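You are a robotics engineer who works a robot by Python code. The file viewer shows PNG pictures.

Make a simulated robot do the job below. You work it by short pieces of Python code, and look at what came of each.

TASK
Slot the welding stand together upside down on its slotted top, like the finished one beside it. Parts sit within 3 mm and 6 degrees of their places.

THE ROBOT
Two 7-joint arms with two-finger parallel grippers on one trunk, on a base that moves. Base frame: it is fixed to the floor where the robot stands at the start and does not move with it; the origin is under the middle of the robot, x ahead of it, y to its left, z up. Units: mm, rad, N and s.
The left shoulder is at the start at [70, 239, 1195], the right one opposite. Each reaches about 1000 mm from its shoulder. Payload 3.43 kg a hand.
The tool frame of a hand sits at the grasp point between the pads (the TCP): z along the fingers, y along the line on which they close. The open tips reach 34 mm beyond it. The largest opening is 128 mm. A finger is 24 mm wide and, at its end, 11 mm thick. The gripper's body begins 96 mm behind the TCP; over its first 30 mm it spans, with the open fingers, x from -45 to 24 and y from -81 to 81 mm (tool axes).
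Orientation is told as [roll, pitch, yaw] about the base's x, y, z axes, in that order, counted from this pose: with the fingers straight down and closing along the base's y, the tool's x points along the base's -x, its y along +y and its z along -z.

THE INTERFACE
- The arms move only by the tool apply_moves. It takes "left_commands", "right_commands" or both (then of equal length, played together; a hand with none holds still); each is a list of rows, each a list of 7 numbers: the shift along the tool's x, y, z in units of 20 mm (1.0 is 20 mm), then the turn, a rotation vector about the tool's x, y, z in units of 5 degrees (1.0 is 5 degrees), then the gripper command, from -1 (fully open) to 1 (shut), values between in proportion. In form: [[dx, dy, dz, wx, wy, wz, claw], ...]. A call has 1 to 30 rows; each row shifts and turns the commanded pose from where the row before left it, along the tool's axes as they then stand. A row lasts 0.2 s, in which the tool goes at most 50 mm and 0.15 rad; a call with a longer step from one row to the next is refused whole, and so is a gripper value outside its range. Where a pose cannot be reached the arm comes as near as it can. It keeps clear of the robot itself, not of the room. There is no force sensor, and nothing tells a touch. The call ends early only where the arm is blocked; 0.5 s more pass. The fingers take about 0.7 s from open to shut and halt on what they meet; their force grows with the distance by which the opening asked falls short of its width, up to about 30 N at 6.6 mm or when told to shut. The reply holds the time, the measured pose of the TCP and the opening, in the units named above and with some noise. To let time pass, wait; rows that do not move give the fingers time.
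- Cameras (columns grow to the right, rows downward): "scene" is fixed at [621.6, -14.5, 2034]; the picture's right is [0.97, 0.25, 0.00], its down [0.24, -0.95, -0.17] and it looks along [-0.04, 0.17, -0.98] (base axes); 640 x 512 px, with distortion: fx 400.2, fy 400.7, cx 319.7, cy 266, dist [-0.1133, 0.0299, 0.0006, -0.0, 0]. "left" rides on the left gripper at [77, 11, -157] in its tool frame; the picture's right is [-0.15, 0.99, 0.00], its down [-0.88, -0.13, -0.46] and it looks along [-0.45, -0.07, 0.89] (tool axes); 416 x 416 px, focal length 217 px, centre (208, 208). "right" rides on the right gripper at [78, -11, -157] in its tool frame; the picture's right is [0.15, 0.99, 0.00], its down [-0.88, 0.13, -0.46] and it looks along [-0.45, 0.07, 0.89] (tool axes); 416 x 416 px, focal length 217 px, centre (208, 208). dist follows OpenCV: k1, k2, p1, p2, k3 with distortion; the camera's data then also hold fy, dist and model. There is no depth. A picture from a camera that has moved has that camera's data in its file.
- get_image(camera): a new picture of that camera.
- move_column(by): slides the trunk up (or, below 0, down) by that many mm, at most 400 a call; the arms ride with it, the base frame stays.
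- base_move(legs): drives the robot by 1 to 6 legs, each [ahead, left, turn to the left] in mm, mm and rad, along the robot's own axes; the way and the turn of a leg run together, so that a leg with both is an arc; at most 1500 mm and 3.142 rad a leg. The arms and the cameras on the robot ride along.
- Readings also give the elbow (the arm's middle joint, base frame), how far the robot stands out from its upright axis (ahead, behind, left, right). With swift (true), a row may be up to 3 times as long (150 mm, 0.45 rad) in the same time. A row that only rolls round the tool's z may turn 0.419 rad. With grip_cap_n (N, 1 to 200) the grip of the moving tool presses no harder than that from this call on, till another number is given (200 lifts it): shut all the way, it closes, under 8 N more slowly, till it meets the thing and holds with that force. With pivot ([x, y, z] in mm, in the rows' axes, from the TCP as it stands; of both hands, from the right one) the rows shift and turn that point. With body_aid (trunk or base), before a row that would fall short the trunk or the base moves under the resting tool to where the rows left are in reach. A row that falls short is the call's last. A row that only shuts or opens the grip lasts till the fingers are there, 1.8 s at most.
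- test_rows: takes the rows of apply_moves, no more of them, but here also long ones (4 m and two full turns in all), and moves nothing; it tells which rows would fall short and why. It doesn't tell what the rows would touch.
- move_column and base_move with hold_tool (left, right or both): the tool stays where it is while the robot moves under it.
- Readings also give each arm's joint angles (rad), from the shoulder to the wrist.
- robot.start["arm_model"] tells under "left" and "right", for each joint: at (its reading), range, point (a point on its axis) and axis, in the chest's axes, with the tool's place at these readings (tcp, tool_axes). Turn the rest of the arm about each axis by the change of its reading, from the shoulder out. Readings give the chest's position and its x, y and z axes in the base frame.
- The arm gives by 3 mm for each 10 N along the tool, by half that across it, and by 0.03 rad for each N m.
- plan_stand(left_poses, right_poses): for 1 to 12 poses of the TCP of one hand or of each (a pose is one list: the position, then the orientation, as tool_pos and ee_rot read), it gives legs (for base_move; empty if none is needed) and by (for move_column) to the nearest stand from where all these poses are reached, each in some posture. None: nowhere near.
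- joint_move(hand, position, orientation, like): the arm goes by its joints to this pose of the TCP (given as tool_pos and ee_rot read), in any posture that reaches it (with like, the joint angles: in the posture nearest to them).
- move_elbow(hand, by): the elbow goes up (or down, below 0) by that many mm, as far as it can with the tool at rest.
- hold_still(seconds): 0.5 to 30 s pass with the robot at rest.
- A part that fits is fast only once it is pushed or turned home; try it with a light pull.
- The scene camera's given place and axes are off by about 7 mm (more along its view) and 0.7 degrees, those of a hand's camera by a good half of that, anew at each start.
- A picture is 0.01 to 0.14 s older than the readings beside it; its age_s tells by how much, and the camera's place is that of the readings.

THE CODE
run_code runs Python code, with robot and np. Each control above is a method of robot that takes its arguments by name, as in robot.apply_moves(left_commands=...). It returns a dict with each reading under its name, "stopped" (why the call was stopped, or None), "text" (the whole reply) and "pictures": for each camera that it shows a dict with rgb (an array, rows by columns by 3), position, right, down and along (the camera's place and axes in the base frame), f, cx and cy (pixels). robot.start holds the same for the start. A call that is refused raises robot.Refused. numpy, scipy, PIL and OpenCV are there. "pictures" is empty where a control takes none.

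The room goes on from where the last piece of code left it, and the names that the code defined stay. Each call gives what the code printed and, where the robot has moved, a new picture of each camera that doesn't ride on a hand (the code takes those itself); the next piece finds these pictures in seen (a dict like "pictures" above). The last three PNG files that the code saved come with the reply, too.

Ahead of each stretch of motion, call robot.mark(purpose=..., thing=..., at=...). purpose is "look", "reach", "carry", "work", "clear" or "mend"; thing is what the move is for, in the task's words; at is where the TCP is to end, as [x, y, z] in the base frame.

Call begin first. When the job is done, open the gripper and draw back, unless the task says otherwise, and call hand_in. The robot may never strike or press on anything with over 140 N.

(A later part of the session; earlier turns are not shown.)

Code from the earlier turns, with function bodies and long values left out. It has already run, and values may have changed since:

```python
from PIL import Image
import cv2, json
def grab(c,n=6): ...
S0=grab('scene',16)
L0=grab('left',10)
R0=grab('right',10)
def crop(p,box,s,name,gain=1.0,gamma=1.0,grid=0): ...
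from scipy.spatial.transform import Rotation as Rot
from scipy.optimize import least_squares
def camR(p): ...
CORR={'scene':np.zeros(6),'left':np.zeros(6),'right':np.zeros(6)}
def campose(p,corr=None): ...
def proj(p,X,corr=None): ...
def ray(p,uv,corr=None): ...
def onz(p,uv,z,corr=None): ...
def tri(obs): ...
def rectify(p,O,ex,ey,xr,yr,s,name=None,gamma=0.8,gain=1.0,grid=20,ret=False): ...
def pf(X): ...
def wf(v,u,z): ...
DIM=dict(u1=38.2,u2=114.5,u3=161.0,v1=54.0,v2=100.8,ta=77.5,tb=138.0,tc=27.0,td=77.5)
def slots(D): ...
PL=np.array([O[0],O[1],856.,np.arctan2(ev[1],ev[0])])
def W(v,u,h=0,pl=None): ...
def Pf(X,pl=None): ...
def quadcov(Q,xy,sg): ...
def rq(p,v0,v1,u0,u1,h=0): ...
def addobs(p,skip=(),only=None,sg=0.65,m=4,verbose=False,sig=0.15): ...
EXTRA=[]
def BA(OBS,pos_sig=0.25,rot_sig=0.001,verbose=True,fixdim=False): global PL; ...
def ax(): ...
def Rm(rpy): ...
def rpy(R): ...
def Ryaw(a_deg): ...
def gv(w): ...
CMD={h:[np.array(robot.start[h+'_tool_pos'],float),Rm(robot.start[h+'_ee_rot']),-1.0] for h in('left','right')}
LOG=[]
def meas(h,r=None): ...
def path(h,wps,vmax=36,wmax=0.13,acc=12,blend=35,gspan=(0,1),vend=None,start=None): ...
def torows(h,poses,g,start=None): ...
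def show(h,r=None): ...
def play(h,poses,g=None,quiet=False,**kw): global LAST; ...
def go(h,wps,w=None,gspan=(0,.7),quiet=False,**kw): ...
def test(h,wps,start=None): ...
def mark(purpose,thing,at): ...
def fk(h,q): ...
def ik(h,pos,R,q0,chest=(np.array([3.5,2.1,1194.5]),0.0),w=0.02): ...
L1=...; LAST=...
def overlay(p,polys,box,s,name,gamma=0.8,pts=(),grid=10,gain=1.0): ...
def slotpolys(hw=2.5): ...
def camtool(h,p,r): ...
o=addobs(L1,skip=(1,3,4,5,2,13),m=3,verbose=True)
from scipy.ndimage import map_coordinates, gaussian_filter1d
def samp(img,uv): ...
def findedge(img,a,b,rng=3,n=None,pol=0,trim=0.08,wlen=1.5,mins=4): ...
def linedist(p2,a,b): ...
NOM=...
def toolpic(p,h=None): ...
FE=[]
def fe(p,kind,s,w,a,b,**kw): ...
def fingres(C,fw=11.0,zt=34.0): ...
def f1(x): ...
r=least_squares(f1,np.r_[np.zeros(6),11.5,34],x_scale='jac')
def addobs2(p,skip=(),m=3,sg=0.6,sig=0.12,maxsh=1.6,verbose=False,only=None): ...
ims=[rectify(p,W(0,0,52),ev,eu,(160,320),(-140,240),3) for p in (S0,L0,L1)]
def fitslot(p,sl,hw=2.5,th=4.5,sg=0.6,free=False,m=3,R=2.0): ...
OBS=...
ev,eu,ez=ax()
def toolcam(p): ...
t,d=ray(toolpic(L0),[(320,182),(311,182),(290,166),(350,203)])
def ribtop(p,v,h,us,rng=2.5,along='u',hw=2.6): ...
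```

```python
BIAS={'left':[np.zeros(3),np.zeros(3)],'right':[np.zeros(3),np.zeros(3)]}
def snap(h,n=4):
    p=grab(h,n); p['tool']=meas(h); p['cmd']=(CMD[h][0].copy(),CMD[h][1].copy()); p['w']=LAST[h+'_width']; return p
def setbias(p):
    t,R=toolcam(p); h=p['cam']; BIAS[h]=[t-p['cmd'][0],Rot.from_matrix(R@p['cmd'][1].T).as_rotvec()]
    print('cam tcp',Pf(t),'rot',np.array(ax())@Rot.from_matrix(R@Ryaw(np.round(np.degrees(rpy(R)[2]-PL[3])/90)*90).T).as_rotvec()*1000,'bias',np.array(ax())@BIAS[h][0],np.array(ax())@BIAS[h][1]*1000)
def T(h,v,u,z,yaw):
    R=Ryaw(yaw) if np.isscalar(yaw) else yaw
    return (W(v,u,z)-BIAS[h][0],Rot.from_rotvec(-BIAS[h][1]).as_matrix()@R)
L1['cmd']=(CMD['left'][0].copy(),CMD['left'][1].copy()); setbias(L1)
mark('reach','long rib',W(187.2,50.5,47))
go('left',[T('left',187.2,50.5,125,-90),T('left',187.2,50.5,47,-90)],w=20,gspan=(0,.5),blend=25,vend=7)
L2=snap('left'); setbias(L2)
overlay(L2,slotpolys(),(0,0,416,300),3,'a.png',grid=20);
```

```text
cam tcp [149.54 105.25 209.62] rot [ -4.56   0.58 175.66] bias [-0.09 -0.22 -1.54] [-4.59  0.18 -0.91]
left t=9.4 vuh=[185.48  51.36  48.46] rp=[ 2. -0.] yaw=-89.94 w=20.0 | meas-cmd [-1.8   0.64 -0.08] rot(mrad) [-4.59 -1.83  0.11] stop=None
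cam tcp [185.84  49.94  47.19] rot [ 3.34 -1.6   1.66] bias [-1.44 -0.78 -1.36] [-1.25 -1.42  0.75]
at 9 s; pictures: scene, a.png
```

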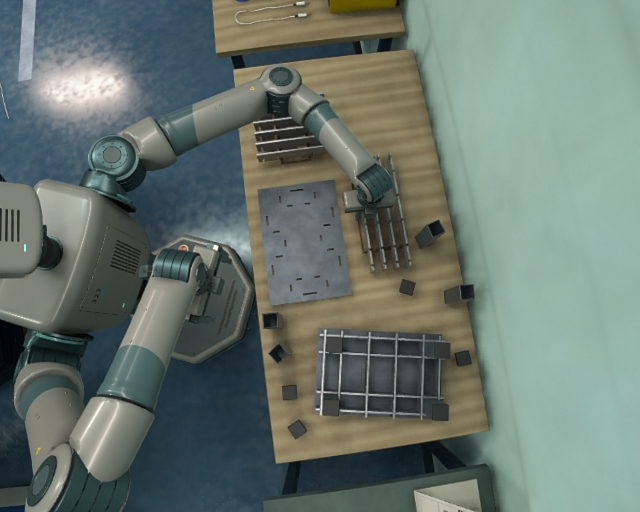

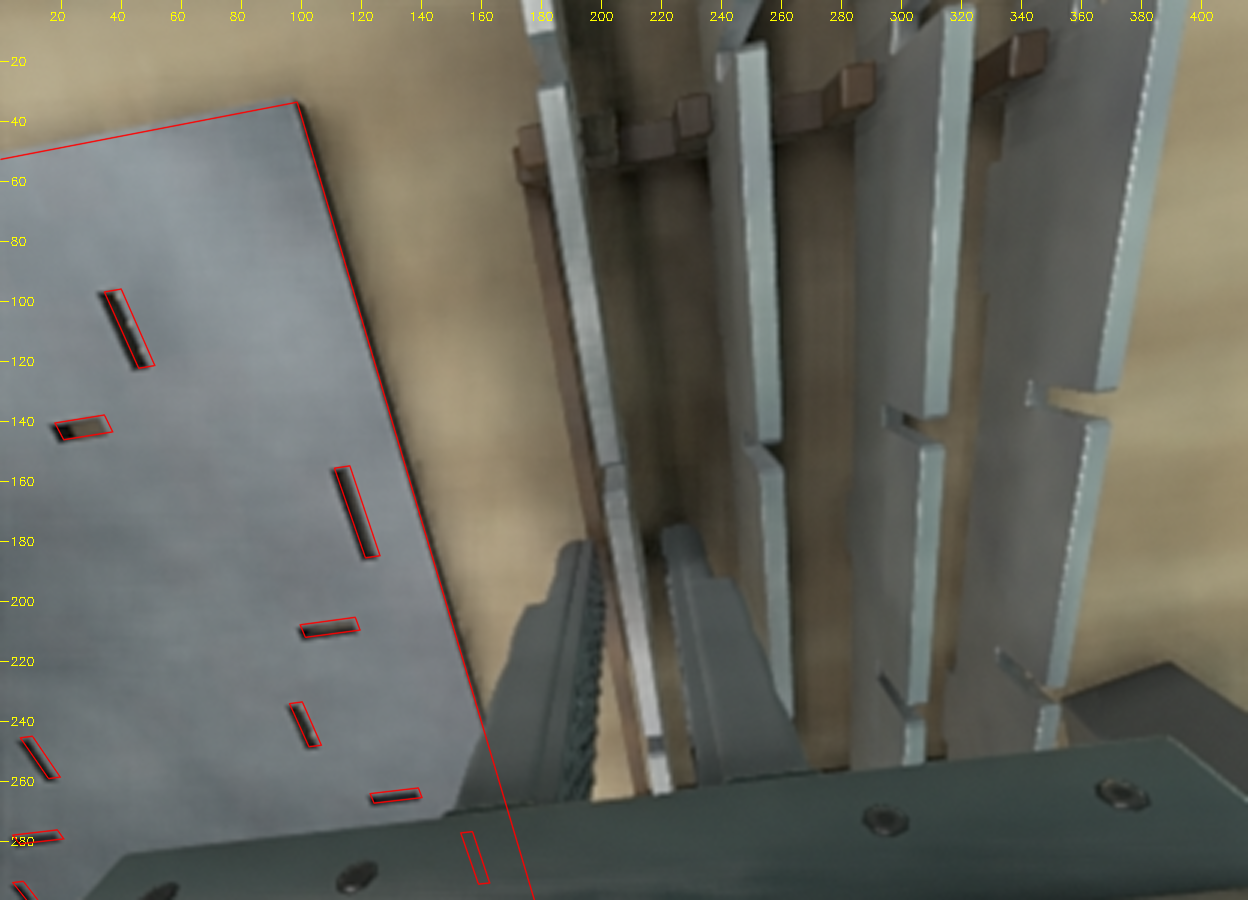

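```python
o=addobs2(L2,only=(6,9,15,16,17,18,19,2),verbose=True); OBS+=o
BA(OBS,pos_sig=0.3,rot_sig=0.001); ev,eu,ez=ax()
for i in (15,16,17,18): print(fitslot(L2,slots(DIM)[i],free=True,th=4.5)[1])
def notch(p,v,h,u,rng=7,pol=1):
    us=u+np.arange(-rng,rng,.1); g=W(v+np.linspace(-1.2,1.2,5)[None,:],us[:,None],h)
    pr=samp(p['rgb'],proj(p,g)).mean(1)[:,2]; d=gaussian_filter1d(pr,4,order=1); n=len(us)//2
    i=d[:n].argmin(); j=n+d[n:].argmax()
    def cen(i,s):
        a,b=max(i-10,0),i+11; w=np.clip(s*d[a:b]-.6*s*d[i],0,None); return us[a:b]@w/w.sum()
    a,b=cen(i,-1),cen(j,1); return np.array([(a+b)/2,b-a])
for h in (50,52):
  print('h',h)
  for p in (L1,L2):
    for v in (187,223,259,295): print(v,ribtop(p,v,h,[140,110,70]).T[1:].ravel(),[notch(p,v,h,u) for u in (164.5,88.5,12.5)])
overlay(toolpic(L2),[np.array([[11.5,s*10,34],[-11.5,s*10,34],[-11.5,s*10,-40],[11.5,s*10,-40]]) for s in(-1,1)],(150,140,280,275),9,'a.png',gamma=.7)
ims=[rectify(L2,W(v-2.5,0),eu,ez,(-40,200),(-20,70),5,gamma=0.7,grid=10) for v in (223,259,295)]
Image.fromarray(np.vstack(ims)).save('b.png')
```

```text
2 [-77. -38.  10.   0.] [-1.18  1.09] 3.37 [-58. -61. -61.]
6 [ 77. -38.  10.   0.] [-0.77  0.97] 3.44 [-74. -77. -78.]
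9 [-54.   0.  10.   1.] [-1.11  1.26] 3.97 [-64. -69. -72.]
15 [ 27. 114.   8.   0.] [-1.51  0.84] 8.82 [ -98. -102. -105.]
16 [77. 38. 10.  0.] [-0.96  0.98] 5.18 [-86. -90. -92.]
17 [100.  76.  15.   1.] [-1.13  0.77] 4.65 [-101. -104. -106.]
18 [ 54. 138.  10.   1.] [-2.2   0.68] 6.8 [ -90.  -97. -103.]
19 [54.  0. 10.  1.] [-0.98  1.05] 5.38 [-77. -82. -87.]
PL [497.35 243.14 852.27] 22.033 sd [0.35 0.46 0.67] 0.066
{'u1': np.float64(38.12), 'u2': np.float64(114.04), 'u3': np.float64(160.55), 'v1': np.float64(53.79), 'v2': np.float64(100.19), 'ta': np.float64(76.25), 'tb': np.float64(137.3), 'tc': np.float64(26.92), 'td': np.float64(77.21)}
scene [-1.52 -0.56 12.31] [-5.67 -3.74 -0.8 ] sd [3.34 3.34 2.09] [2.78 2.8  1.47]
left [-1.51  0.69  2.31] [ 6.86 -5.77  1.65] sd [0.25 0.27 0.31] [1.12 1.14 0.79]
right [-3.45 -1.33  5.92] [ 1.13 -4.62 -1.38] sd [1.24 1.36 1.05] [2.43 2.23 1.62]
scene 20 rms 0.1 max 0.24 9
left 16 rms 0.07 max 0.29 0
right 16 rms 0.11 max 0.24 3
left 14 rms 0.1 max 0.3 0
left 7 rms 0.05 max 0.15 9
pose noise [[-0.12  0.12  0.06 -0.23 -0.58  0.38]
 [-0.05 -0.02  0.06  0.07 -0.29 -0.09]
 [-0.14  0.07 -0.34  0.   -0.71 -1.14]
 [ 0.08 -0.24  0.17  0.76  0.48  0.91]]
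[-0.52  0.54  2.59  7.85  0.73]
[-0.23  0.49  2.39 10.    0.75]
[-0.35  0.42  2.4  15.12  0.73]
[-1.1   0.42  2.43 10.12  0.67]
h 50
187 [187.36 187.28 187.23   5.36   5.48   5.25] [array([164.38,   6.72]), array([87.69,  6.9 ]), array([11.63,  7.39])]
223 [223.44 223.48 223.29   5.65   5.57   5.89] [array([164.61,   5.81]), array([88.06,  7.2 ]), array([11.75,  5.67])]
259 [259.78 259.69 258.93   5.67   5.61  -2.3 ] [array([164.14,   6.11]), array([88.31,  8.97]), array([11.24,  5.77])]
295 [295.9  296.13 292.85   5.53   5.32   4.27] [array([164.01,   7.78]), array([88.4 ,  7.34]), array([13.83,  9.1 ])]
187 [185.92 185.95 185.96   5.39   5.29   5.33] [array([164.95,   8.09]), array([88.25,  6.92]), array([10.1 ,  6.66])]
223 [222.83 222.87 222.92   5.59   5.44   5.65] [array([162.94,   3.23]), array([89.35,  3.21]), array([14.09,  6.74])]
259 [259.61 259.69 259.61   5.47   5.32   5.56] [array([164.42,   5.79]), array([87.96,  6.63]), array([10.61,  6.09])]
295 [296.4  296.46 296.42   5.43   5.32   5.51] [array([161.74,   4.44]), array([88.26,  7.42]), array([10.35,  4.79])]
h 52
187 [187.09 186.99 186.98   5.28   5.35   5.31] [array([164.51,   6.54]), array([88.19,  7.02]), array([12.72,  7.34])]
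223 [222.94 223.   222.82   5.6    5.52   5.88] [array([164.69,   5.79]), array([88.63,  7.1 ]), array([12.82,  5.63])]
259 [259.04 258.96 262.41   5.65   5.56   5.69] [array([164.28,   6.06]), array([89.03,  8.84]), array([12.27,  5.72])]
295 [294.94 295.13 292.93   5.5    5.18   6.03] [array([164.4 ,   7.35]), array([88.55,  6.74]), array([14.63,  8.76])]
187 [186.03 186.07 187.06   5.32   5.22   7.24] [array([164.42,   7.98]), array([88.74,  6.82]), array([11.11,  7.58])]
223 [222.46 222.5  222.58   5.52   5.36   5.53] [array([162.64,   3.49]), array([89.65,  3.38]), array([13.94,  8.79])]
259 [258.76 258.83 258.76   5.4    5.25   5.47] [array([162.68,   3.47]), array([88.49,  6.46]), array([12.32,  5.95])]
code20:10: RuntimeWarning: invalid value encountered in scalar divide
  a,b=max(i-10,0),i+11; w=np.clip(s*d[a:b]-.6*s*d[i],0,None); return us[a:b]@w/w.sum()
295 [295.06 295.12 295.1    5.37   5.25   5.41] [array([nan, nan]), array([88.62,  7.42]), array([12.24,  5.53])]
at 9 s; pictures: a.png, b.png
```

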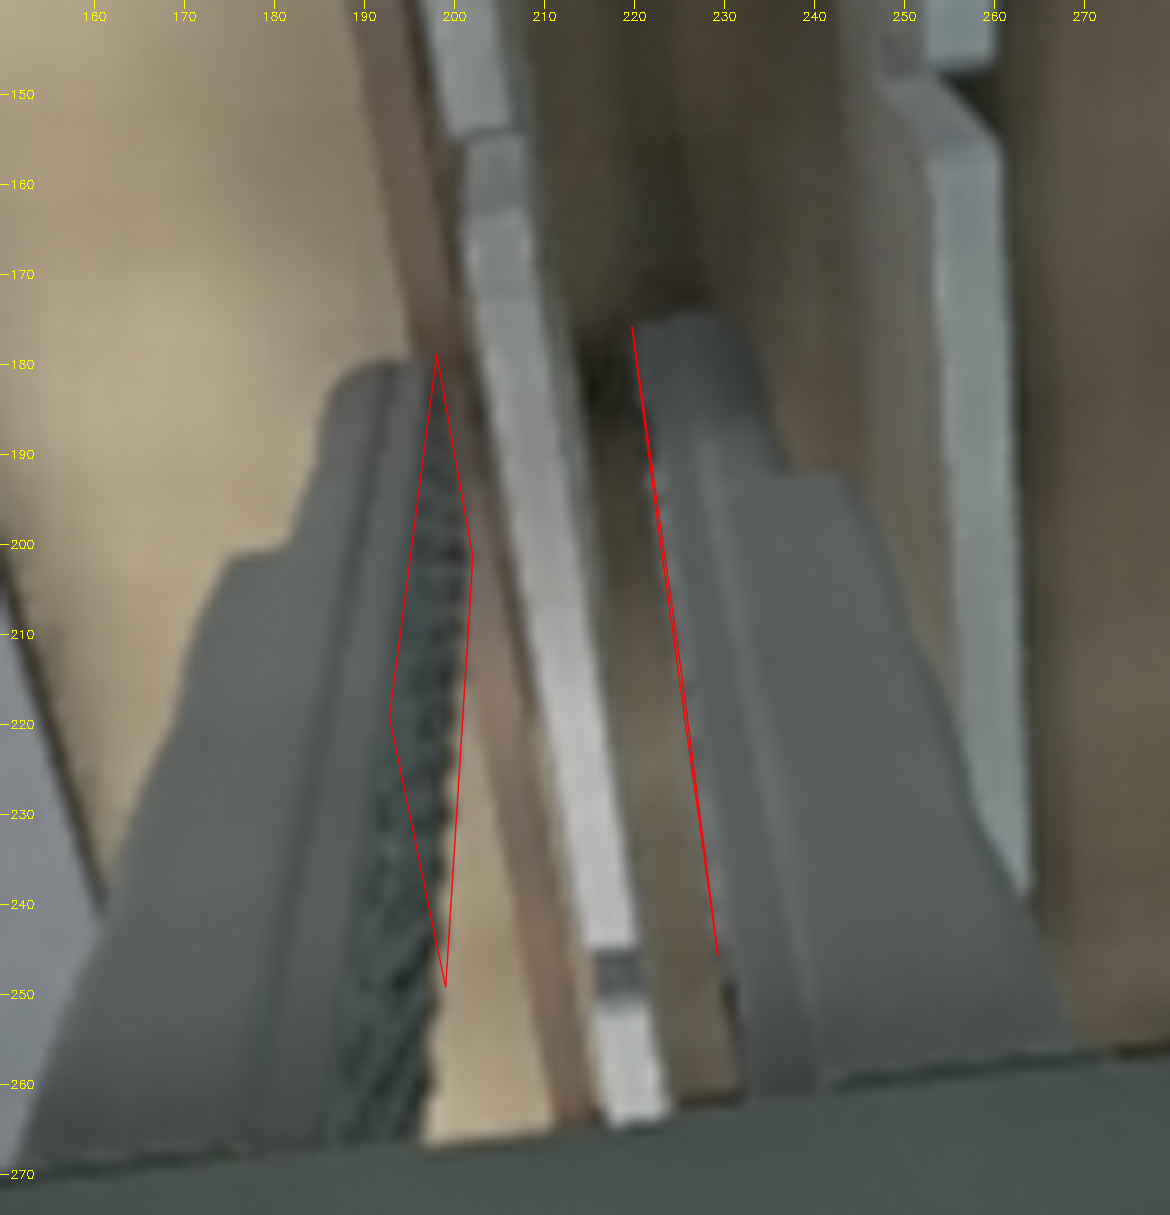

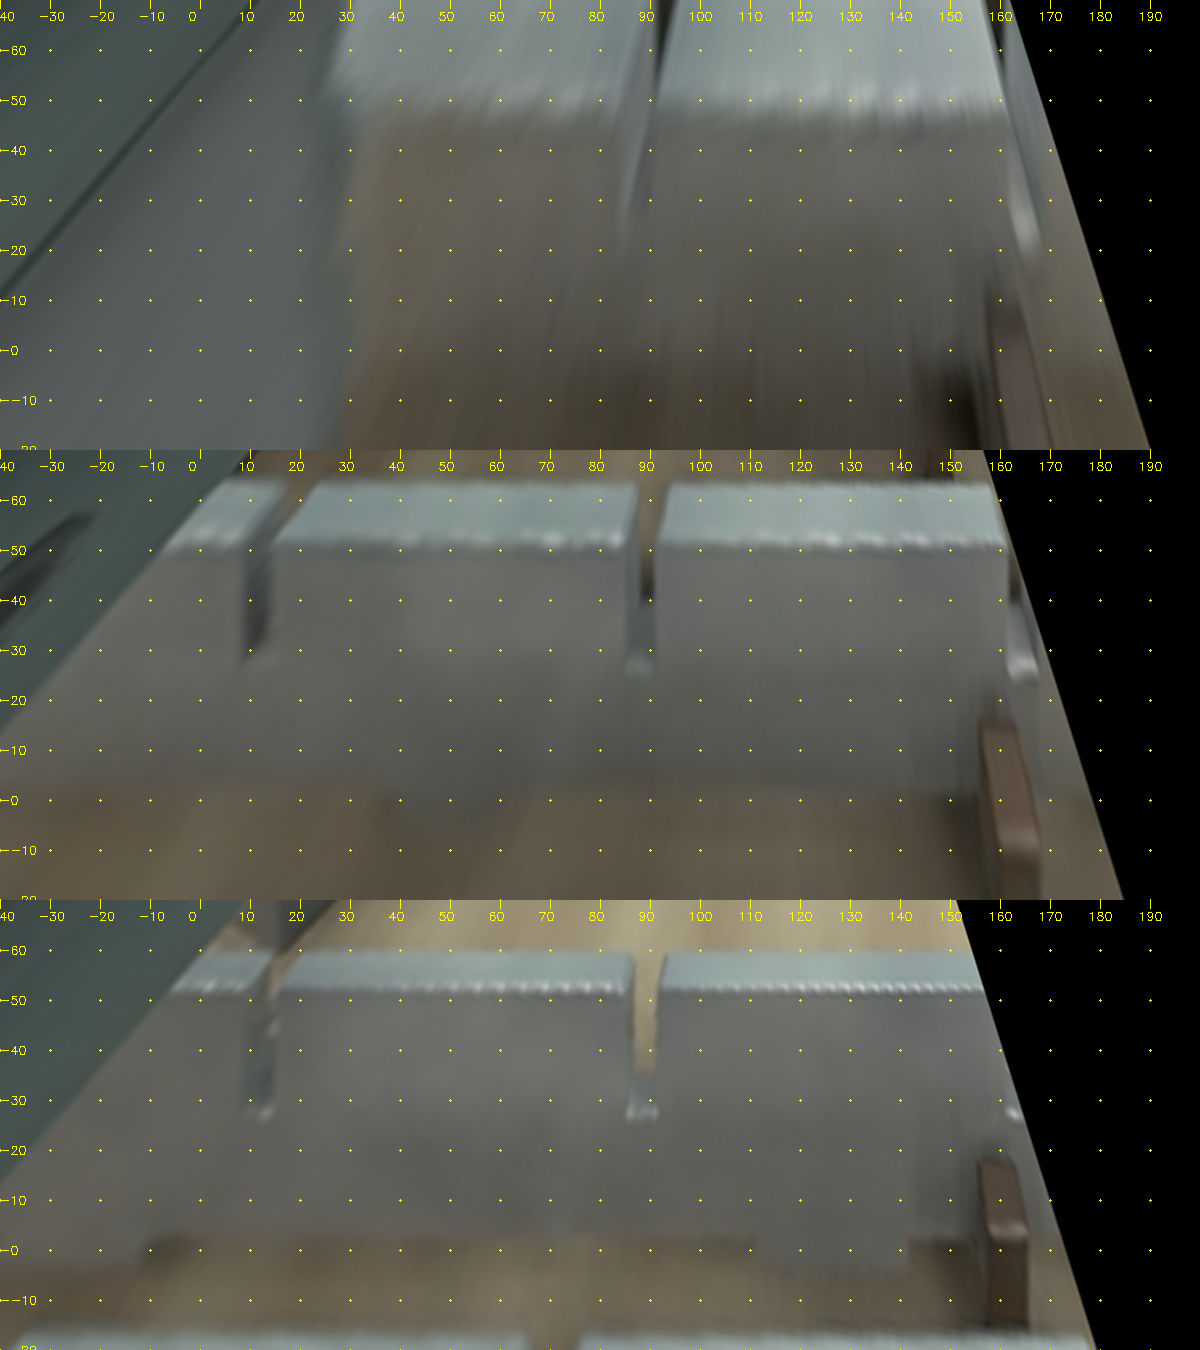

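```python
def grip(h,g=1.0,**kw):
    global LAST
    r=robot.apply_moves(**{h+'_commands':[[0,0,0,0,0,0,float(g)]]},**kw); LAST=r; LOG.append({k:v for k,v in r.items() if k!='pictures'}); CMD[h][2]=float(g); show(h); return r
setbias(L2)
grip('left')
L3=snap('left',3)
mark('carry','long rib',W(53.8,0,45))
p0=Pf(toolcam(L3)[0]); print(p0)
go('left',[T('left',186,50,100,-90),T('left',53.8,0,100,-90),T('left',53.8,0,60,-90)],blend=22,vend=7,acc=10)
L4=snap('left'); setbias(L4)
overlay(L4,slotpolys(),(0,0,416,300),3,'a.png',grid=20);
R4=snap('right'); crop(R4,(195,130,395,280),6,'b.png',gamma=0.8,grid=10);
```

```text
cam tcp [185.92  49.66  45.95] rot [ 3.34 -1.6   1.9 ] bias [-1.44 -0.78 -1.36] [-1.25 -1.42  0.75]
left t=10.3 vuh=[185.6   51.18  47.03] rp=[1. 0.] yaw=-89.93 w=4.9 | meas-cmd [-1.77  0.73 -0.28] rot(mrad) [-4.59 -0.83  0.11] stop=None
[185.97  49.72  45.88]
left t=13.0 vuh=[55.62  1.62 62.83] rp=[1. 0.] yaw=-89.76 w=4.9 | meas-cmd [0.37 0.83 1.47] rot(mrad) [-1.24 -2.43  5.01] stop=None
cam tcp [56.67  0.82 61.67] rot [ 1.91 -1.24  0.29] bias [1.43 0.03 0.31] [ 0.66 -2.66  1.04]
at 13 s; pictures: scene, a.png, b.png
```

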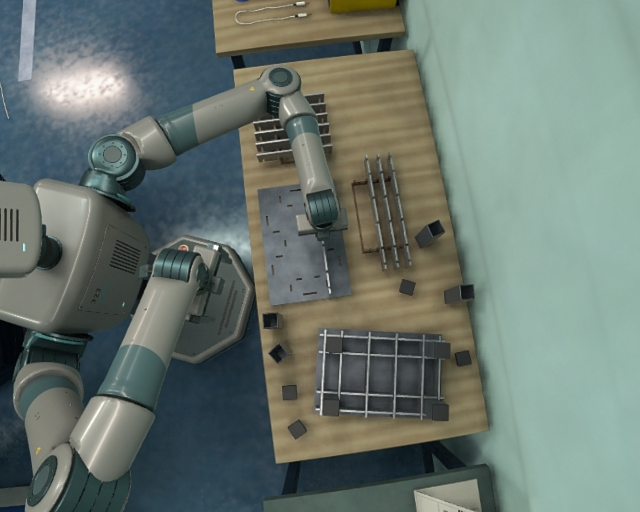

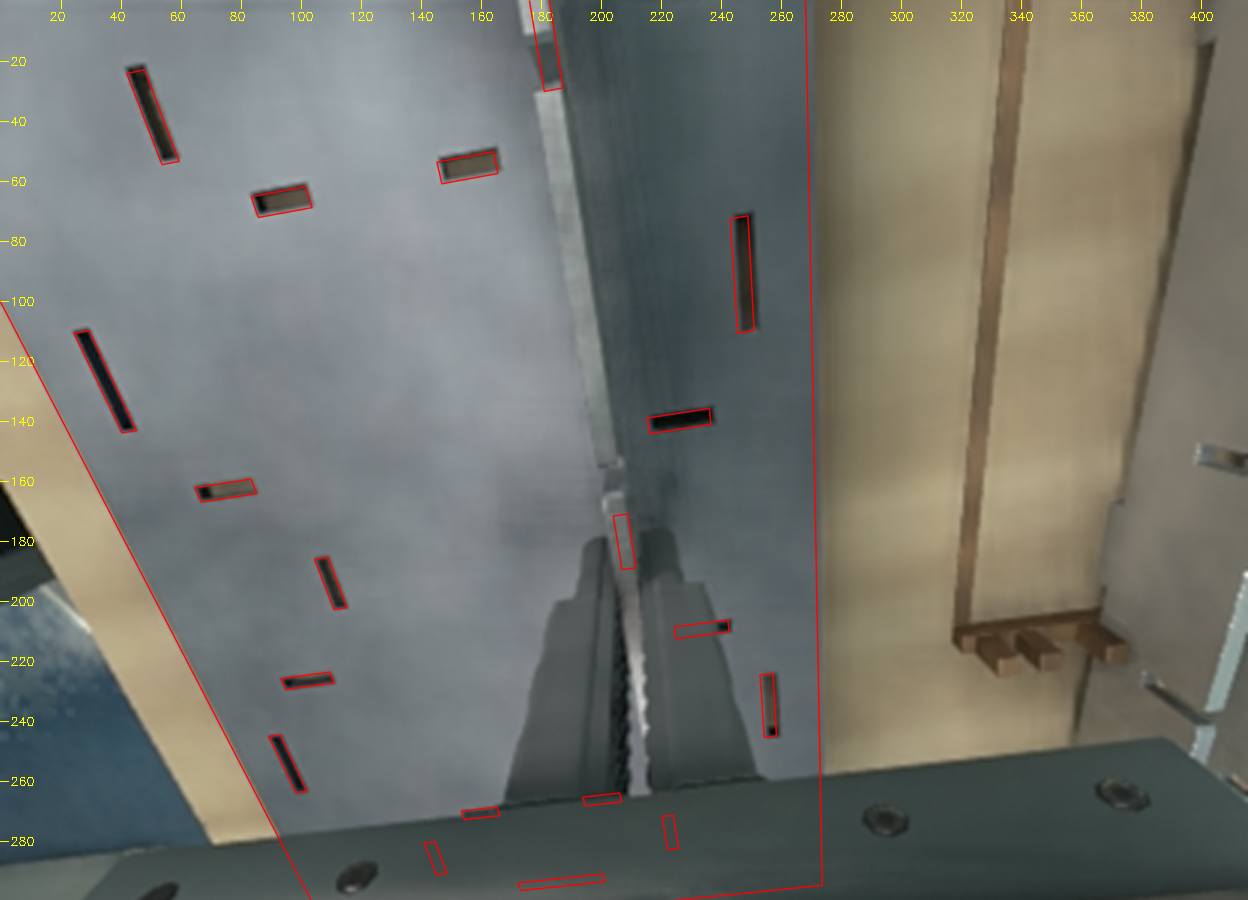

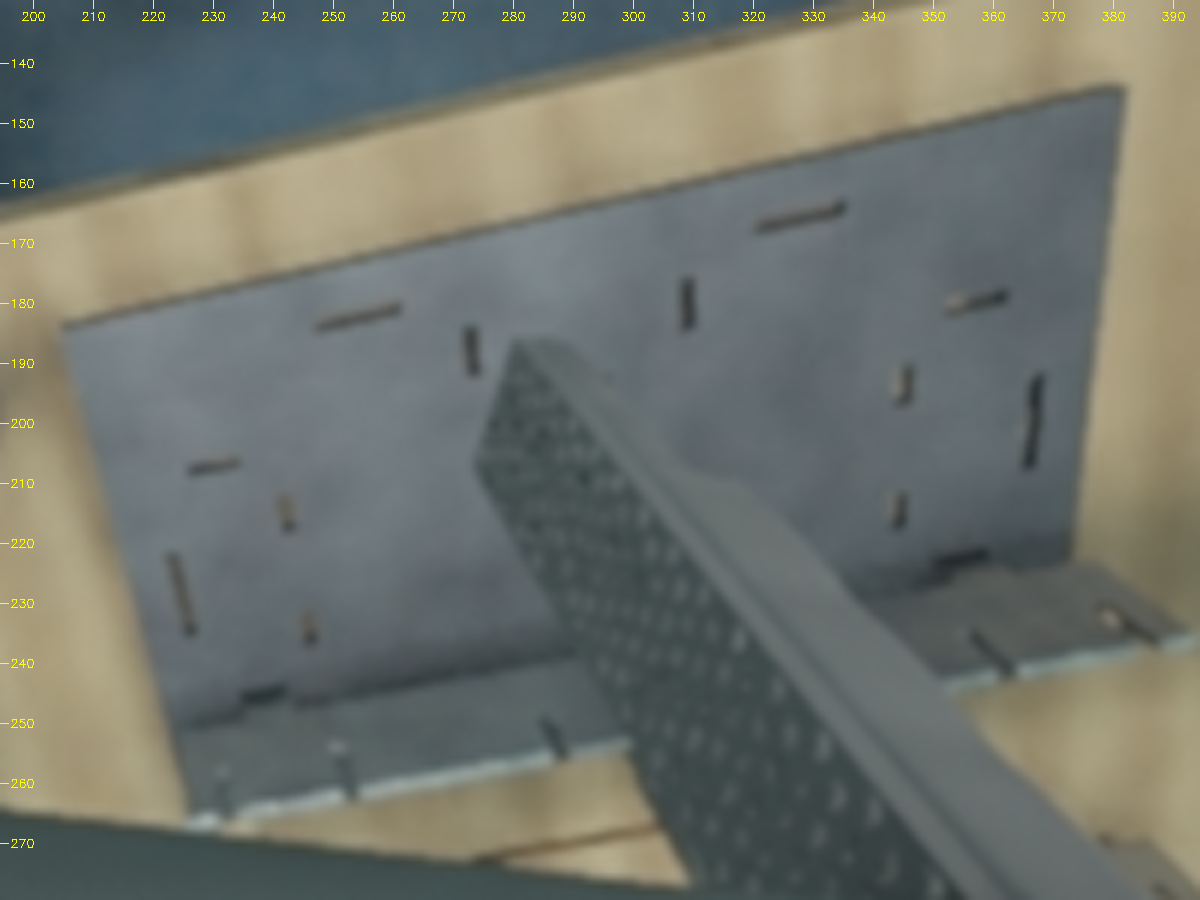

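```python
def campose(p,corr=None):
    c=(CORR[p['cam']]+p.get('dc',0)) if corr is None else corr
    R=camR(p); return np.array(p['position'])+R@c[:3], R@Rot.from_rotvec(c[3:6]).as_matrix()
def toolpic(p,h=None):
    t,R=NOM[h or p['cam']]; q=dict(p); q.pop('dc',None); q.update(position=t,right=R[:,0],down=R[:,1],along=R[:,2]); return q
def BA2(**kw):
    r=BA(OBS,**kw); pics=[]
    for o in OBS:
        if o[0]['cam']!='scene' and not any(o[0] is q for q in pics): pics.append(o[0])
    for j,q in enumerate(pics): q['dc']=r.x[31+6*j:37+6*j].copy()
    globals().update(zip(('ev','eu','ez'),ax())); return r
def truetool(p):
    t,R=campose(p); tn,Rn=campose(toolpic(p)); Rt=R@Rn.T; return t-Rt@tn,Rt
OBS+=addobs2(L4,only=(2,3,7,8,9,11,12,13,15,16,17),verbose=True,maxsh=2.5)
OBS+=addobs2(L2,only=(18,),maxsh=2.5)
BA2(pos_sig=0.5,rot_sig=0.001)
for p in (L2,L4):
    t,R=truetool(p); print('true tcp',Pf(t),np.array(ax())@Rot.from_matrix(R@Ryaw(-90).T).as_rotvec()*1000,'reading',Pf(p['tool'][0]),'cam',Pf(toolcam(p)[0]))
L3['dc']=L2['dc']
print(ribtop(L2,186,52,[150,130,110,95,70]).T)
print(ribtop(L3,186,52,[150,130,110,95,70]).T)
ht=Pf(truetool(L4)[0])[2]+52-Pf(truetool(L2)[0])[2]; print('top h',ht)
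print(ribtop(L4,56.6,ht,[100,80,60,45,20]).T)
a=rectify(L3,W(186,50,52),eu,-ev,(-50,130),(-15,15),8,gamma=.7,grid=10); b=rectify(L4,W(56.6,0,ht),eu,-ev,(-50,130),(-15,15),8,gamma=.7,grid=10)
Image.fromarray(np.vstack([a,b])).save('a.png')
```

```text
2 [-77. -38.  10.   0.] [ 0.36 -0.15] 4.31 [-70. -75. -77.]
3 [-100.  -76.   15.    1.] [ 0.3  -0.11] 3.36 [-68. -72. -72.]
7 [-100.   76.   15.    1.] [-0.03 -0.6 ] 5.58 [-103. -106. -107.]
8 [-54. 137.  10.   1.] [-0.1  -1.43] 7.51 [ -99. -105. -112.]
9 [-54.   0.  10.   1.] [ 0.35 -0.24] 3.86 [-76. -82. -88.]
11 [-27. 114.   8.   0.] [ 0.38 -1.01] 7.11 [-133. -139. -144.]
12 [-77.  38.  10.   0.] [ 0.58 -0.47] 5.98 [-84. -90. -94.]
13 [100. -76.  15.   1.] [ 1.05 -0.21] 4.18 [-79. -84. -86.]
15 [ 27. 114.   8.   0.] [ 1.08 -1.18] 6.98 [-125. -132. -139.]
16 [77. 38. 10.  0.] [ 1.2  -0.53] 3.3 [-32. -38. -42.]
17 [100.  76.  15.   1.] [ 1.43 -1.2 ] 4.34 [-45. -51. -54.]
PL [497.8  243.75 853.2 ] 22.066 sd [0.34 0.46 0.68] 0.064
{'u1': np.float64(37.99), 'u2': np.float64(113.72), 'u3': np.float64(160.23), 'v1': np.float64(53.68), 'v2': np.float64(100.04), 'ta': np.float64(76.09), 'tb': np.float64(137.05), 'tc': np.float64(26.97), 'td': np.float64(77.04)}
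scene [-1.38 -1.2  13.91] [-5.53 -3.42 -1.43] sd [3.34 3.31 2.21] [2.77 2.81 1.44]
left [-1.6   0.56  2.32] [ 5.88 -5.32  1.49] sd [0.23 0.24 0.31] [0.87 1.03 0.79]
right [-2.65 -0.71  6.37] [ 0.41 -4.25 -1.7 ] sd [1.27 1.36 1.12] [2.41 2.23 1.6 ]
scene 20 rms 0.1 max 0.24 9
left 16 rms 0.08 max 0.29 0
right 16 rms 0.11 max 0.24 3
left 14 rms 0.1 max 0.31 0
left 8 rms 0.09 max 0.27 18
left 11 rms 0.09 max 0.26 12
pose noise [[-0.21  0.43  0.08 -0.12 -0.36  0.16]
 [-0.11 -0.03  0.18  0.03 -0.27 -0.11]
 [-0.06  0.1  -0.73  0.58 -0.24 -1.25]
 [ 0.3  -0.47 -0.04  0.11 -0.15  0.95]
 [-0.53  0.03  0.47 -0.27 -0.09  0.02]]
true tcp [185.64  49.56  44.85] [ 3.4  -1.91  0.4 ] reading [184.95  50.58  46.3 ] cam [185.3   49.15  45.03]
true tcp [55.44  0.19 60.35] [ 1.65 -1.13 -0.35] reading [54.97  1.19 61.9 ] cam [56.02  0.39 60.74]
[[150.   130.   110.    95.    70.  ]
 [185.96 185.9  185.91 185.92 186.85]
 [  5.11   5.24   5.17   4.94   7.19]]
[[150.   130.   110.    95.    70.  ]
 [185.39 185.36 185.41 185.49 185.87]
 [  5.08   5.21   5.07   4.96   6.49]]
top h 67.50342138381461
[[100.    80.    60.    45.    20.  ]
 [ 55.31  55.29  55.51  56.4   55.34]
 [  4.71   4.84   4.33   2.92   5.6 ]]
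at 13 s; pictures: a.png
```

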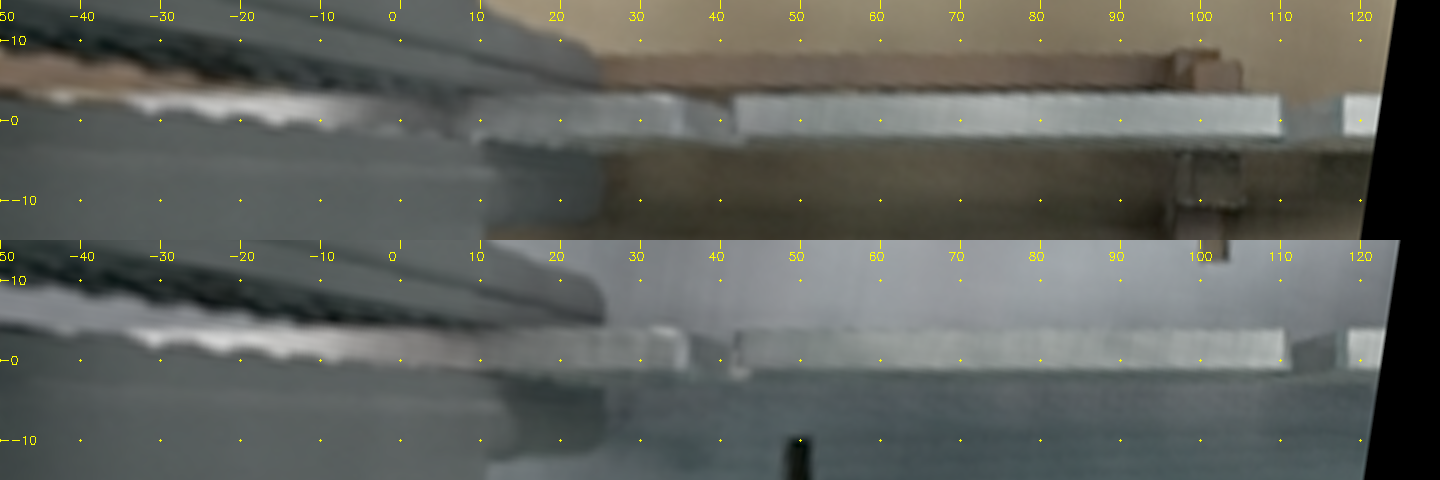

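```python
DIM.update(u1=37.9,u2=113.65,u3=160.0,v1=53.65,v2=100.0,ta=76.0,tb=136.9,tc=26.9,td=76.9)
BA2(pos_sig=0.5,rot_sig=0.001,fixdim=True,verbose=False); print(PL,CORR['left'][:3],CORR['left'][3:]*1e3)
PLACED=[]   # boxes in plate frame (lo,hi)
def hitbox(a,b,lo,hi):
    d=b-a; d=np.where(np.abs(d)<1e-9,1e-9,d); t0=(lo-a)/d; t1=(hi-a)/d
    tn=np.minimum(t0,t1).max(-1); tf=np.maximum(t0,t1).min(-1); return (tn<tf)&(tf>0)&(tn<0.999)
def visible(p,Xp,held=None,pad=2.0,boxes=None):
    """Xp plate-frame points"""
    Xp=np.atleast_2d(Xp); X=W(Xp[:,0],Xp[:,1],Xp[:,2]); c=campose(p)[0]; ok=np.ones(len(X),bool)
    uv=proj(p,X); ok&=(uv.min(1)>4)&(uv[:,0]<411)
    ok&=uv[:,1]<((287.5-0.108*uv[:,0]) if p['cam']=='left' else (243+0.108*uv[:,0]))-4
    for lo,hi in (PLACED if boxes is None else boxes): ok&=~hitbox(Pf(c),Xp,np.array(lo)-[pad,pad,0],np.array(hi)+[pad,pad,pad*.5])
    t,R=truetool(p); ct=R.T@(c-t); Xt=(X-t)@R; w=p['w']/2
    B=[([-13,w-1,-10],[13,w+13,35]),([-13,-w-13,-10],[13,-w+1,35]),([-13,w-1,-96],[13,w+19,-5]),([-13,-w-19,-96],[13,-w+1,-5])]+([held] if held else [])
    for lo,hi in B: ok&=~hitbox(ct,Xt,np.array(lo)-pad,np.array(hi)+pad)
    return ok
def visslots(p,held=None):
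    out=[]
    for i,(v,u,hl,k) in enumerate(slots(DIM)):
        a,b=(3.5,hl+2) if k else (hl+2,3.5)
        if visible(p,[[v+s*a,u+t*b,0] for s in(-1,0,1) for t in(-1,0,1)],held,pad=1.5).all(): out.append(i)
    return out
def pnp(p,held=None,extra=None,pos_sig=0.7,rot_sig=0.0012,verbose=True):
    ob=addobs2(p,only=visslots(p,held),maxsh=2.6,sg=0.7); S=np.array(slots(DIM)); idx=[o[1] for o in ob]; uv=np.array([o[2] for o in ob]).reshape(-1,2)
    def res(x):
        c=CORR[p['cam']]+x; r=((proj(p,W(S[idx,0],S[idx,1],0),c)-uv)/0.13).ravel() if idx else np.zeros(0)
        if extra: r=np.r_[r,extra(c)]
        r=np.sign(r)*np.sqrt(8*(np.sqrt(1+r**2/4)-1))
        return np.r_[r,x/([pos_sig]*3+[rot_sig]*3)]
    r=least_squares(res,np.zeros(6),x_scale=[1,1,1,.003,.003,.003]); p['dc']=r.x; p['obs']=ob
    if verbose: print('pnp slots',idx,'rms',np.sqrt(np.mean(r.fun[:-6]**2)).round(2),'dc',r.x*[1,1,1,1e3,1e3,1e3])
def rotp(R,R0): return np.array(ax())@Rot.from_matrix(R@R0.T).as_rotvec()*1000
HL=([-176,-3,-8],[176,3,48])
# held part: offset of the middle of its top face in the tool frame, and its turn in the tool frame
def partpose(p,IH):
    t,R=truetool(p); return t+R@IH[0],R@IH[1]
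def report(p,IH,v,u,yaw,depth):
    c,R=partpose(p,IH); b=c+R[:,2]*depth; rr=rotp(R,Ryaw(yaw))
    print('part bottom off',Pf(b)-[v,u,0],'top',Pf(c),'rot mrad',rr); return Pf(b)-[v,u,0],rr
def nudge(h,d,rot=(0,0,0),about=None,n=None,quiet=False,vmax=5):
    A=np.array(ax()).T; p,R=CMD[h][0],CMD[h][1]; Q=Rot.from_rotvec(A@np.array(rot)/1000)
    n=n or max(1,int(np.ceil(np.linalg.norm(d)/vmax))); ps=[]
    piv=p if about is None else p+R@np.array(about,float)
    for k in range(1,n+1):
        Qk=Rot.from_rotvec(Q.as_rotvec()*k/n).as_matrix(); ps.append((piv+Qk@(p-piv)+A@np.array(d,float)*k/n,Qk@R))
    return play(h,ps,quiet=quiet)
pnp(L4,HL); pnp(L2,HL); L3['dc']=L2['dc']
t3,R3=truetool(L3); zt=Pf(t3)[2]-52
e=rotp(R3,Ryaw(-90)); print(e,zt)
IH=[np.array([0.6,-0.15,zt]),Rot.from_rotvec([0,-e[0]/1000,0]).as_matrix()]
print(rotp(partpose(L3,IH)[1],Ryaw(-90)),Pf(partpose(L3,IH)[0]))
d,rr=report(L4,IH,DIM['v1'],0,-90,55)
mark('work','long rib',W(DIM['v1'],0,43))
nudge('left',[-d[0],-d[1],-(d[2]-2.5)],rot=-rr*[1,0,1],about=[0,0,48])
L5=snap('left'); L5['dc']=L4['dc']; pnp(L5,HL); d,rr=report(L5,IH,DIM['v1'],0,-90,55)
```

```text
[497.83 243.96 853.45   0.39] [-1.64  0.6   2.31] [ 6.15 -5.15  1.39]
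pnp slots [2, 3, 7, 8, 9, 11, 12, 15, 16, 17] rms 0.77 dc [-0.57 -0.04  0.37 -0.3   0.02  0.  ]
pnp slots [15, 16, 17, 18, 19] rms 0.91 dc [ 0.3  -0.49 -0.19 -0.16 -0.52  1.09]
[ 3.1   0.29 -0.3 ] -7.333342125716058
[ 0.    0.29 -0.3 ] [185.39  50.02  52.  ]
part bottom off [ 1.6  0.6 12.5] top [55.18  0.69 67.5 ] rot mrad [-1.49 -1.21 -0.53]
left t=14.2 vuh=[52.86  0.83 51.75] rp=[-1. -1.] yaw=-89.98 w=4.9 | meas-cmd [-0.03  1.35  1.57] rot(mrad) [-3.74 -0.43  1.48] stop=None
pnp slots [2, 3, 7, 8, 9, 11, 12, 15, 16, 17] rms 0.79 dc [ 0.06  0.03  1.17 -0.71  1.18  0.3 ]
part bottom off [-0.67 -0.55  2.11] top [52.96 -0.42 57.11] rot mrad [-2.5  -0.31 -0.25]
at 14 s; pictures: scene
```

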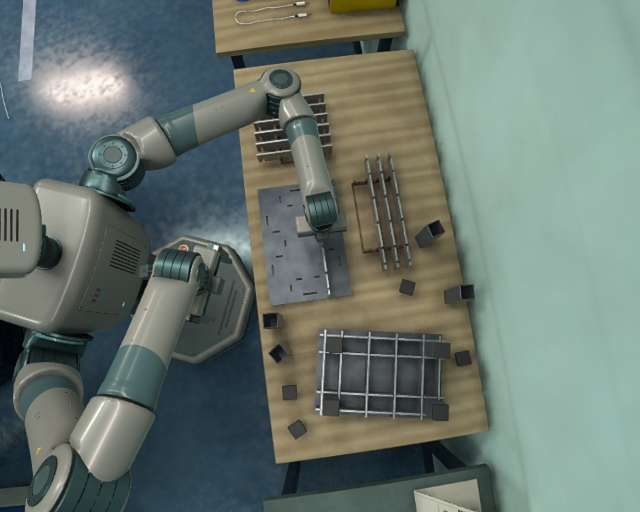

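```python
print('readings L4,L5',Pf(L4['tool'][0]),Pf(L5['tool'][0]),'cam',Pf(toolcam(L4)[0]),Pf(toolcam(L5)[0]),'true',Pf(truetool(L4)[0]),Pf(truetool(L5)[0]))
nudge('left',[-d[0],-d[1],-1.0],rot=-rr*[1,0,1],about=[0,0,48])
L6=snap('left'); L6['dc']=L5['dc']; pnp(L6,HL); d,rr=report(L6,IH,DIM['v1'],0,-90,55)
print(Pf(L6['tool'][0]),Pf(toolcam(L6)[0]),Pf(truetool(L6)[0]))
R5=snap('right'); crop(R5,(215,205,395,280),7,'b.png',gamma=0.8,grid=10);
```

```text
readings L4,L5 [54.87  0.99 61.65] [52.86  0.83 51.75] cam [55.92  0.19 60.49] [52.95 -0.31 50.74] true [55.34  0.1  60.16] [53.11 -1.01 49.78]
left t=14.8 vuh=[54.1  -0.1  49.85] rp=[-1. -1.] yaw=-89.98 w=4.9 | meas-cmd [ 0.53 -0.02  0.67] rot(mrad) [-6.24 -0.43  1.23] stop=None
pnp slots [2, 3, 7, 8, 9, 11, 12, 15, 16, 17] rms 0.74 dc [ 1.01 -0.63  1.66 -0.06  1.91  0.34]
part bottom off [-0.3   0.04  0.74] top [53.3   0.16 55.74] rot mrad [-2.16 -0.99 -0.51]
[54.1  -0.1  49.85] [52.16 -0.04 50.16] [53.46 -0.44 48.41]
at 15 s; pictures: scene, b.png
```

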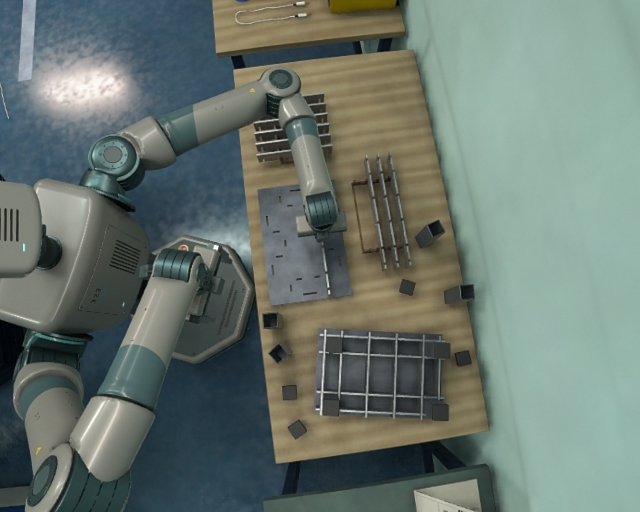

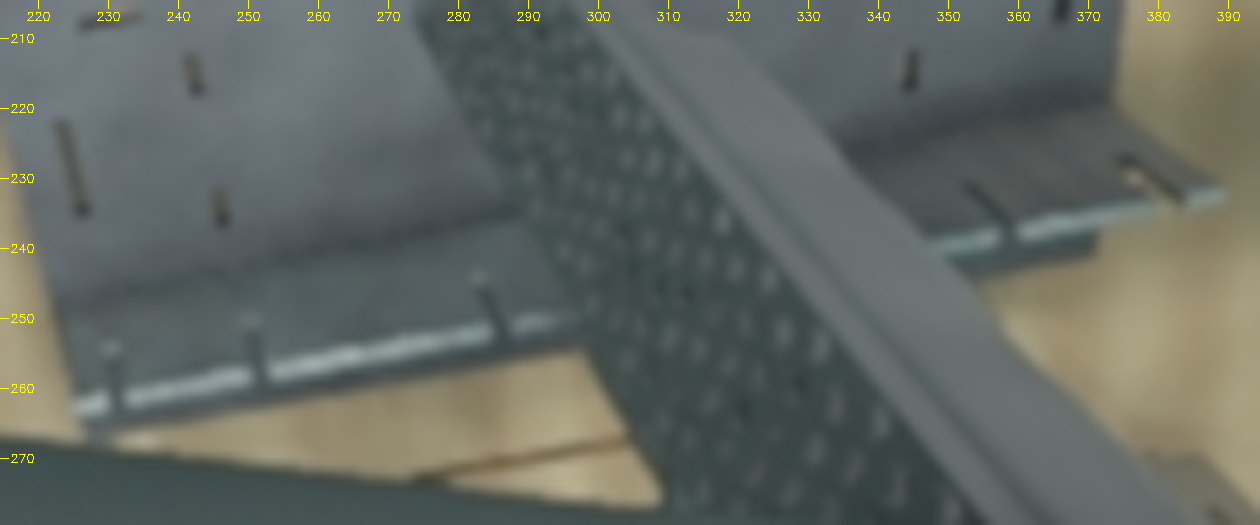

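```python
nudge('left',[0.25,0,-1.0],n=1,quiet=True) if False else None
A_=np.array(ax()).T; p0,R0c=CMD['left'][0],CMD['left'][1]
ps=[(p0+A_@np.array(x),R0c) for x in ([0.25,0,-0.6],[0.25,0,-2],[0.25,0,-4],[0.25,0,-6.5])]
play('left',ps)
L7=snap('left'); L7['dc']=0*L6['dc']; pnp(L7,HL,pos_sig=1.0,rot_sig=.0015); d,rr=report(L7,IH,DIM['v1'],0,-90,55)
R5=snap('right'); crop(R5,(215,205,395,280),7,'b.png',gamma=0.8,grid=10);
ht=d[2]+55
a=rectify(L4,W(55.2,0.7,67.5),eu,-ev,(-50,130),(-15,15),8,gamma=.7,grid=10); b=rectify(L7,W(DIM['v1'],0,ht),eu,-ev,(-50,130),(-15,15),8,gamma=.7,grid=10)
Image.fromarray(np.vstack([a,b])).save('a.png')
```

```text
left t=16.0 vuh=[54.34 -0.31 44.25] rp=[-3.  1.] yaw=-89.98 w=4.9 | meas-cmd [ 0.52 -0.22  1.57] rot(mrad) [-4.24  1.57  1.24] stop=None
pnp slots [2, 7, 9, 11, 12, 15, 16, 17] rms 0.78 dc [ 1.06  0.45  0.69  0.74  1.72 -0.15]
part bottom off [ 0.37  0.38 -5.09] top [54.02  0.43 49.91] rot mrad [-0.91 -0.05 -0.61]
at 16 s; pictures: scene, b.png, a.png
```

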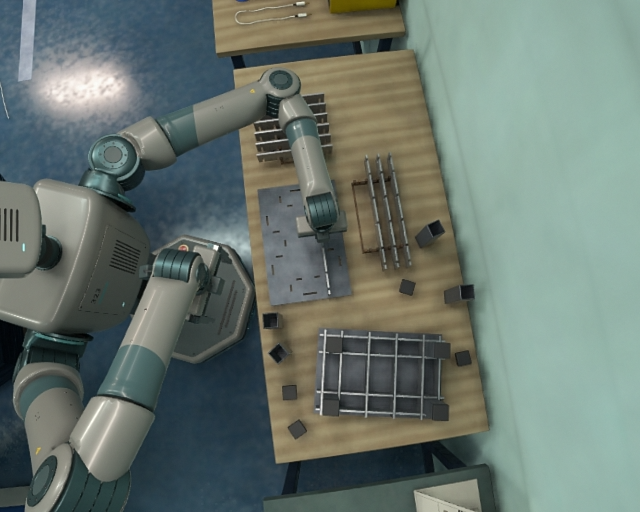

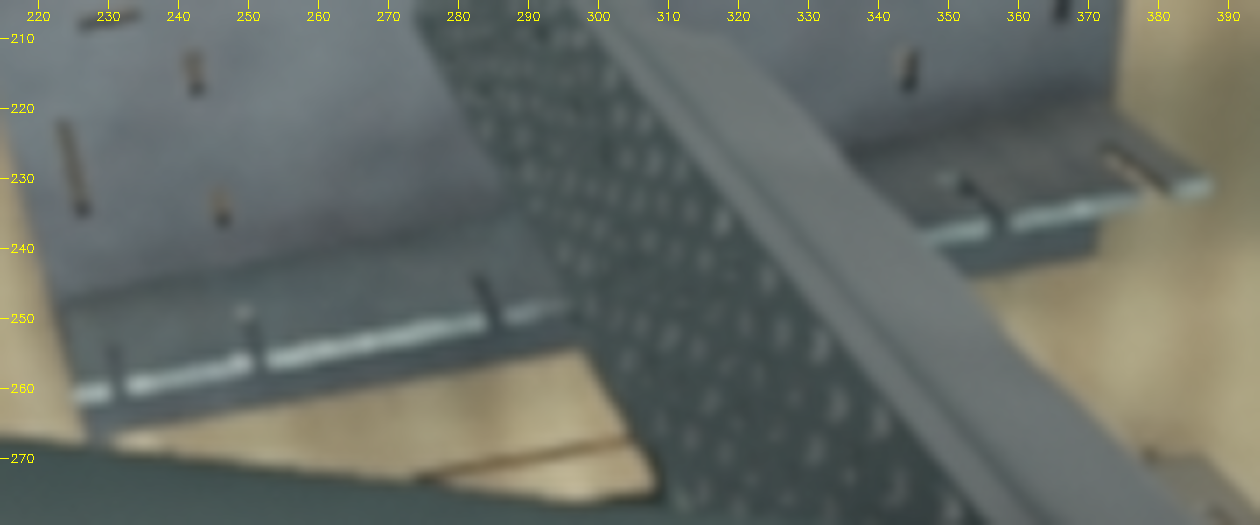

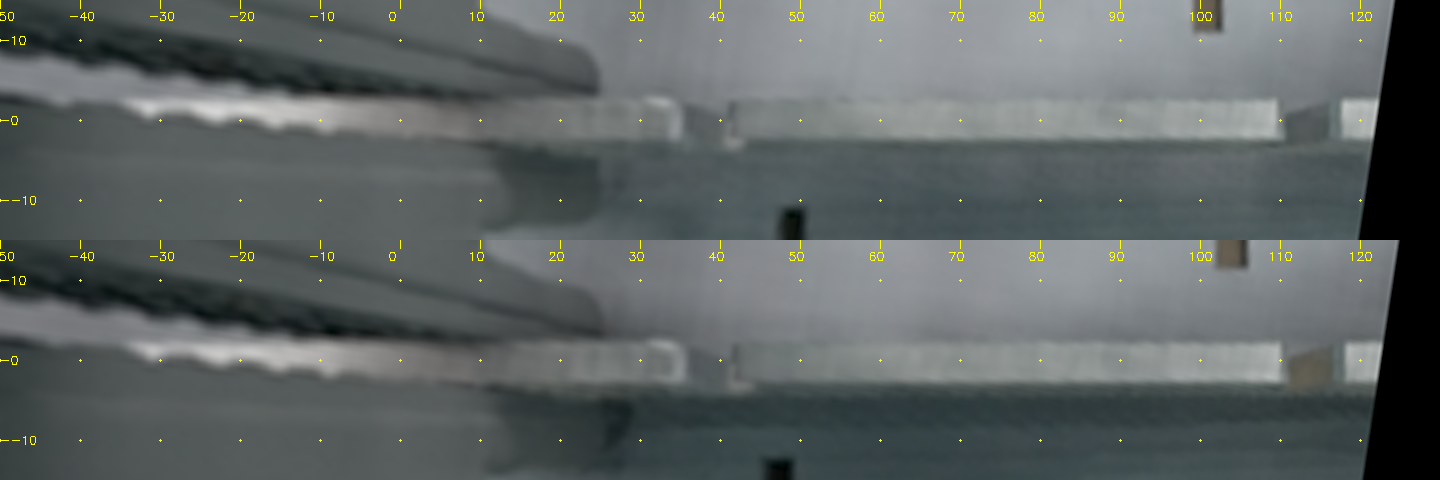

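```python
def tb(p):
    t,R=truetool(p); b=[t-p['cmd'][0],Rot.from_matrix(R@p['cmd'][1].T).as_rotvec()]
    return b
def showb(p):
    b=tb(p); A=np.array(ax()); print('true',Pf(truetool(p)[0]),'bias',A@b[0],A@b[1]*1000)
for p in (L1,L2,L4,L5,L6,L7): showb(p)
nudge('left',[-0.15,-0.15,-2.5],n=1)
L8=snap('left',3); pnp(L8,HL,pos_sig=1.0,rot_sig=.0015); d,rr=report(L8,IH,DIM['v1'],0,-90,55); showb(L8)
```

```text
true [148.77 104.56 207.77] bias [-0.26  0.08 -0.97] [-4.01  1.03  0.09]
true [185.5   49.38  44.74] bias [-1.16 -0.33 -1.39] [-1.42 -1.43 -0.46]
true [55.34  0.1  60.16] bias [ 0.85 -0.06 -0.02] [ 0.36 -2.64  1.05]
true [53.11 -1.01 49.78] bias [ 0.22 -0.49 -0.41] [-2.14 -1.73  0.81]
true [53.46 -0.44 48.41] bias [-0.11 -0.35 -0.77] [-4.3  -2.41  0.3 ]
true [54.17 -0.15 42.57] bias [ 0.35 -0.07 -0.11] [-3.05 -1.47  0.19]
left t=16.6 vuh=[54.34 -0.31 44.25] rp=[-1.  1.] yaw=-89.98 w=4.9 | meas-cmd [ 0.67 -0.07  4.07] rot(mrad) [-4.24 -0.43  1.23] stop=None
pnp slots [2, 9, 11, 12, 15, 16, 17] rms 0.87 dc [ 1.14  0.51  0.71  0.96  1.45 -0.32]
part bottom off [ 0.37  0.38 -5.11] top [53.95  0.42 49.89] rot mrad [-0.66 -1.19 -0.57]
true [54.11 -0.16 42.55] bias [0.44 0.07 2.37] [-2.8  -2.62  0.23]
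at 17 s; pictures: scene
```

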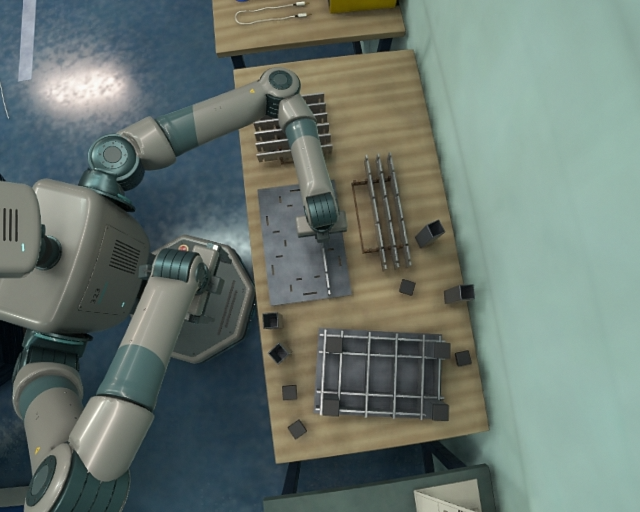

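```python
for v in (223,259,295): print(ribtop(L2,v,52,[140,110,70]).T[1],ribtop(L1,v,52,[190,140,110]).T[1])
def setb(h,d,r):
    A=np.array(ax()).T; BIAS[h]=[A@np.array(d,float),A@np.array(r,float)/1000]
def release(h,w,up=2.0):
    p,R=CMD[h][0],CMD[h][1]
    return play(h,[(p+[0,0,up],R),(p+[0,0,up],R)],gv(w),quiet=True)
def placed_long(v): PLACED.append(([v-2.5,-175,0],[v+2.5,175,50]))
def placed_cross(u): PLACED.append(([-115,u-2.5,0],[115,u+2.5,50]))
mark('clear','long rib',W(DIM['v1'],0,105))
release('left',20); placed_long(DIM['v1'])
setb('left',[-1.2,-0.3,-1.4],[-1.4,-1.4,-0.5])
mark('reach','long rib',W(222.6,50,45))
c=CMD['left']
go('left',[(c[0]+[0,0,72],c[1]),T('left',222.6,50,116,-90),T('left',222.6,50,45,-90)],blend=25,vend=8)
G=snap('left'); pnp(G,HL,pos_sig=1.0,rot_sig=.0015); showb(G)
print(ribtop(G,222.6,52,[150,130,110,95]).T)
overlay(G,slotpolys(),(0,0,416,300),3,'a.png',grid=20);
```

```text
[221.91 221.91 221.93] [221.76 221.85 221.91]
[257.91 257.95 257.82] [257.83 257.88 257.81]
[293.9  293.94 293.88] [293.87 293.67 293.91]
left t=20.5 vuh=[224.37  49.86  46.65] rp=[-3.  1.] yaw=-89.98 w=20.1 | meas-cmd [ 0.57 -0.44  0.25] rot(mrad) [-0.4   1.6  -0.07] stop=None
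pnp slots [6, 16, 17] rms 0.84 dc [ 0.33 -0.55 -0.32 -0.15 -0.53  0.77]
true [223.95  49.97  44.36] bias [ 0.15 -0.33 -2.04] [ 1.53 -1.81 -1.07]
[[150.   130.   110.    95.  ]
 [221.79 221.83 221.77 221.83]
 [  5.07   5.14   5.     4.71]]
at 21 s; pictures: scene, a.png
```

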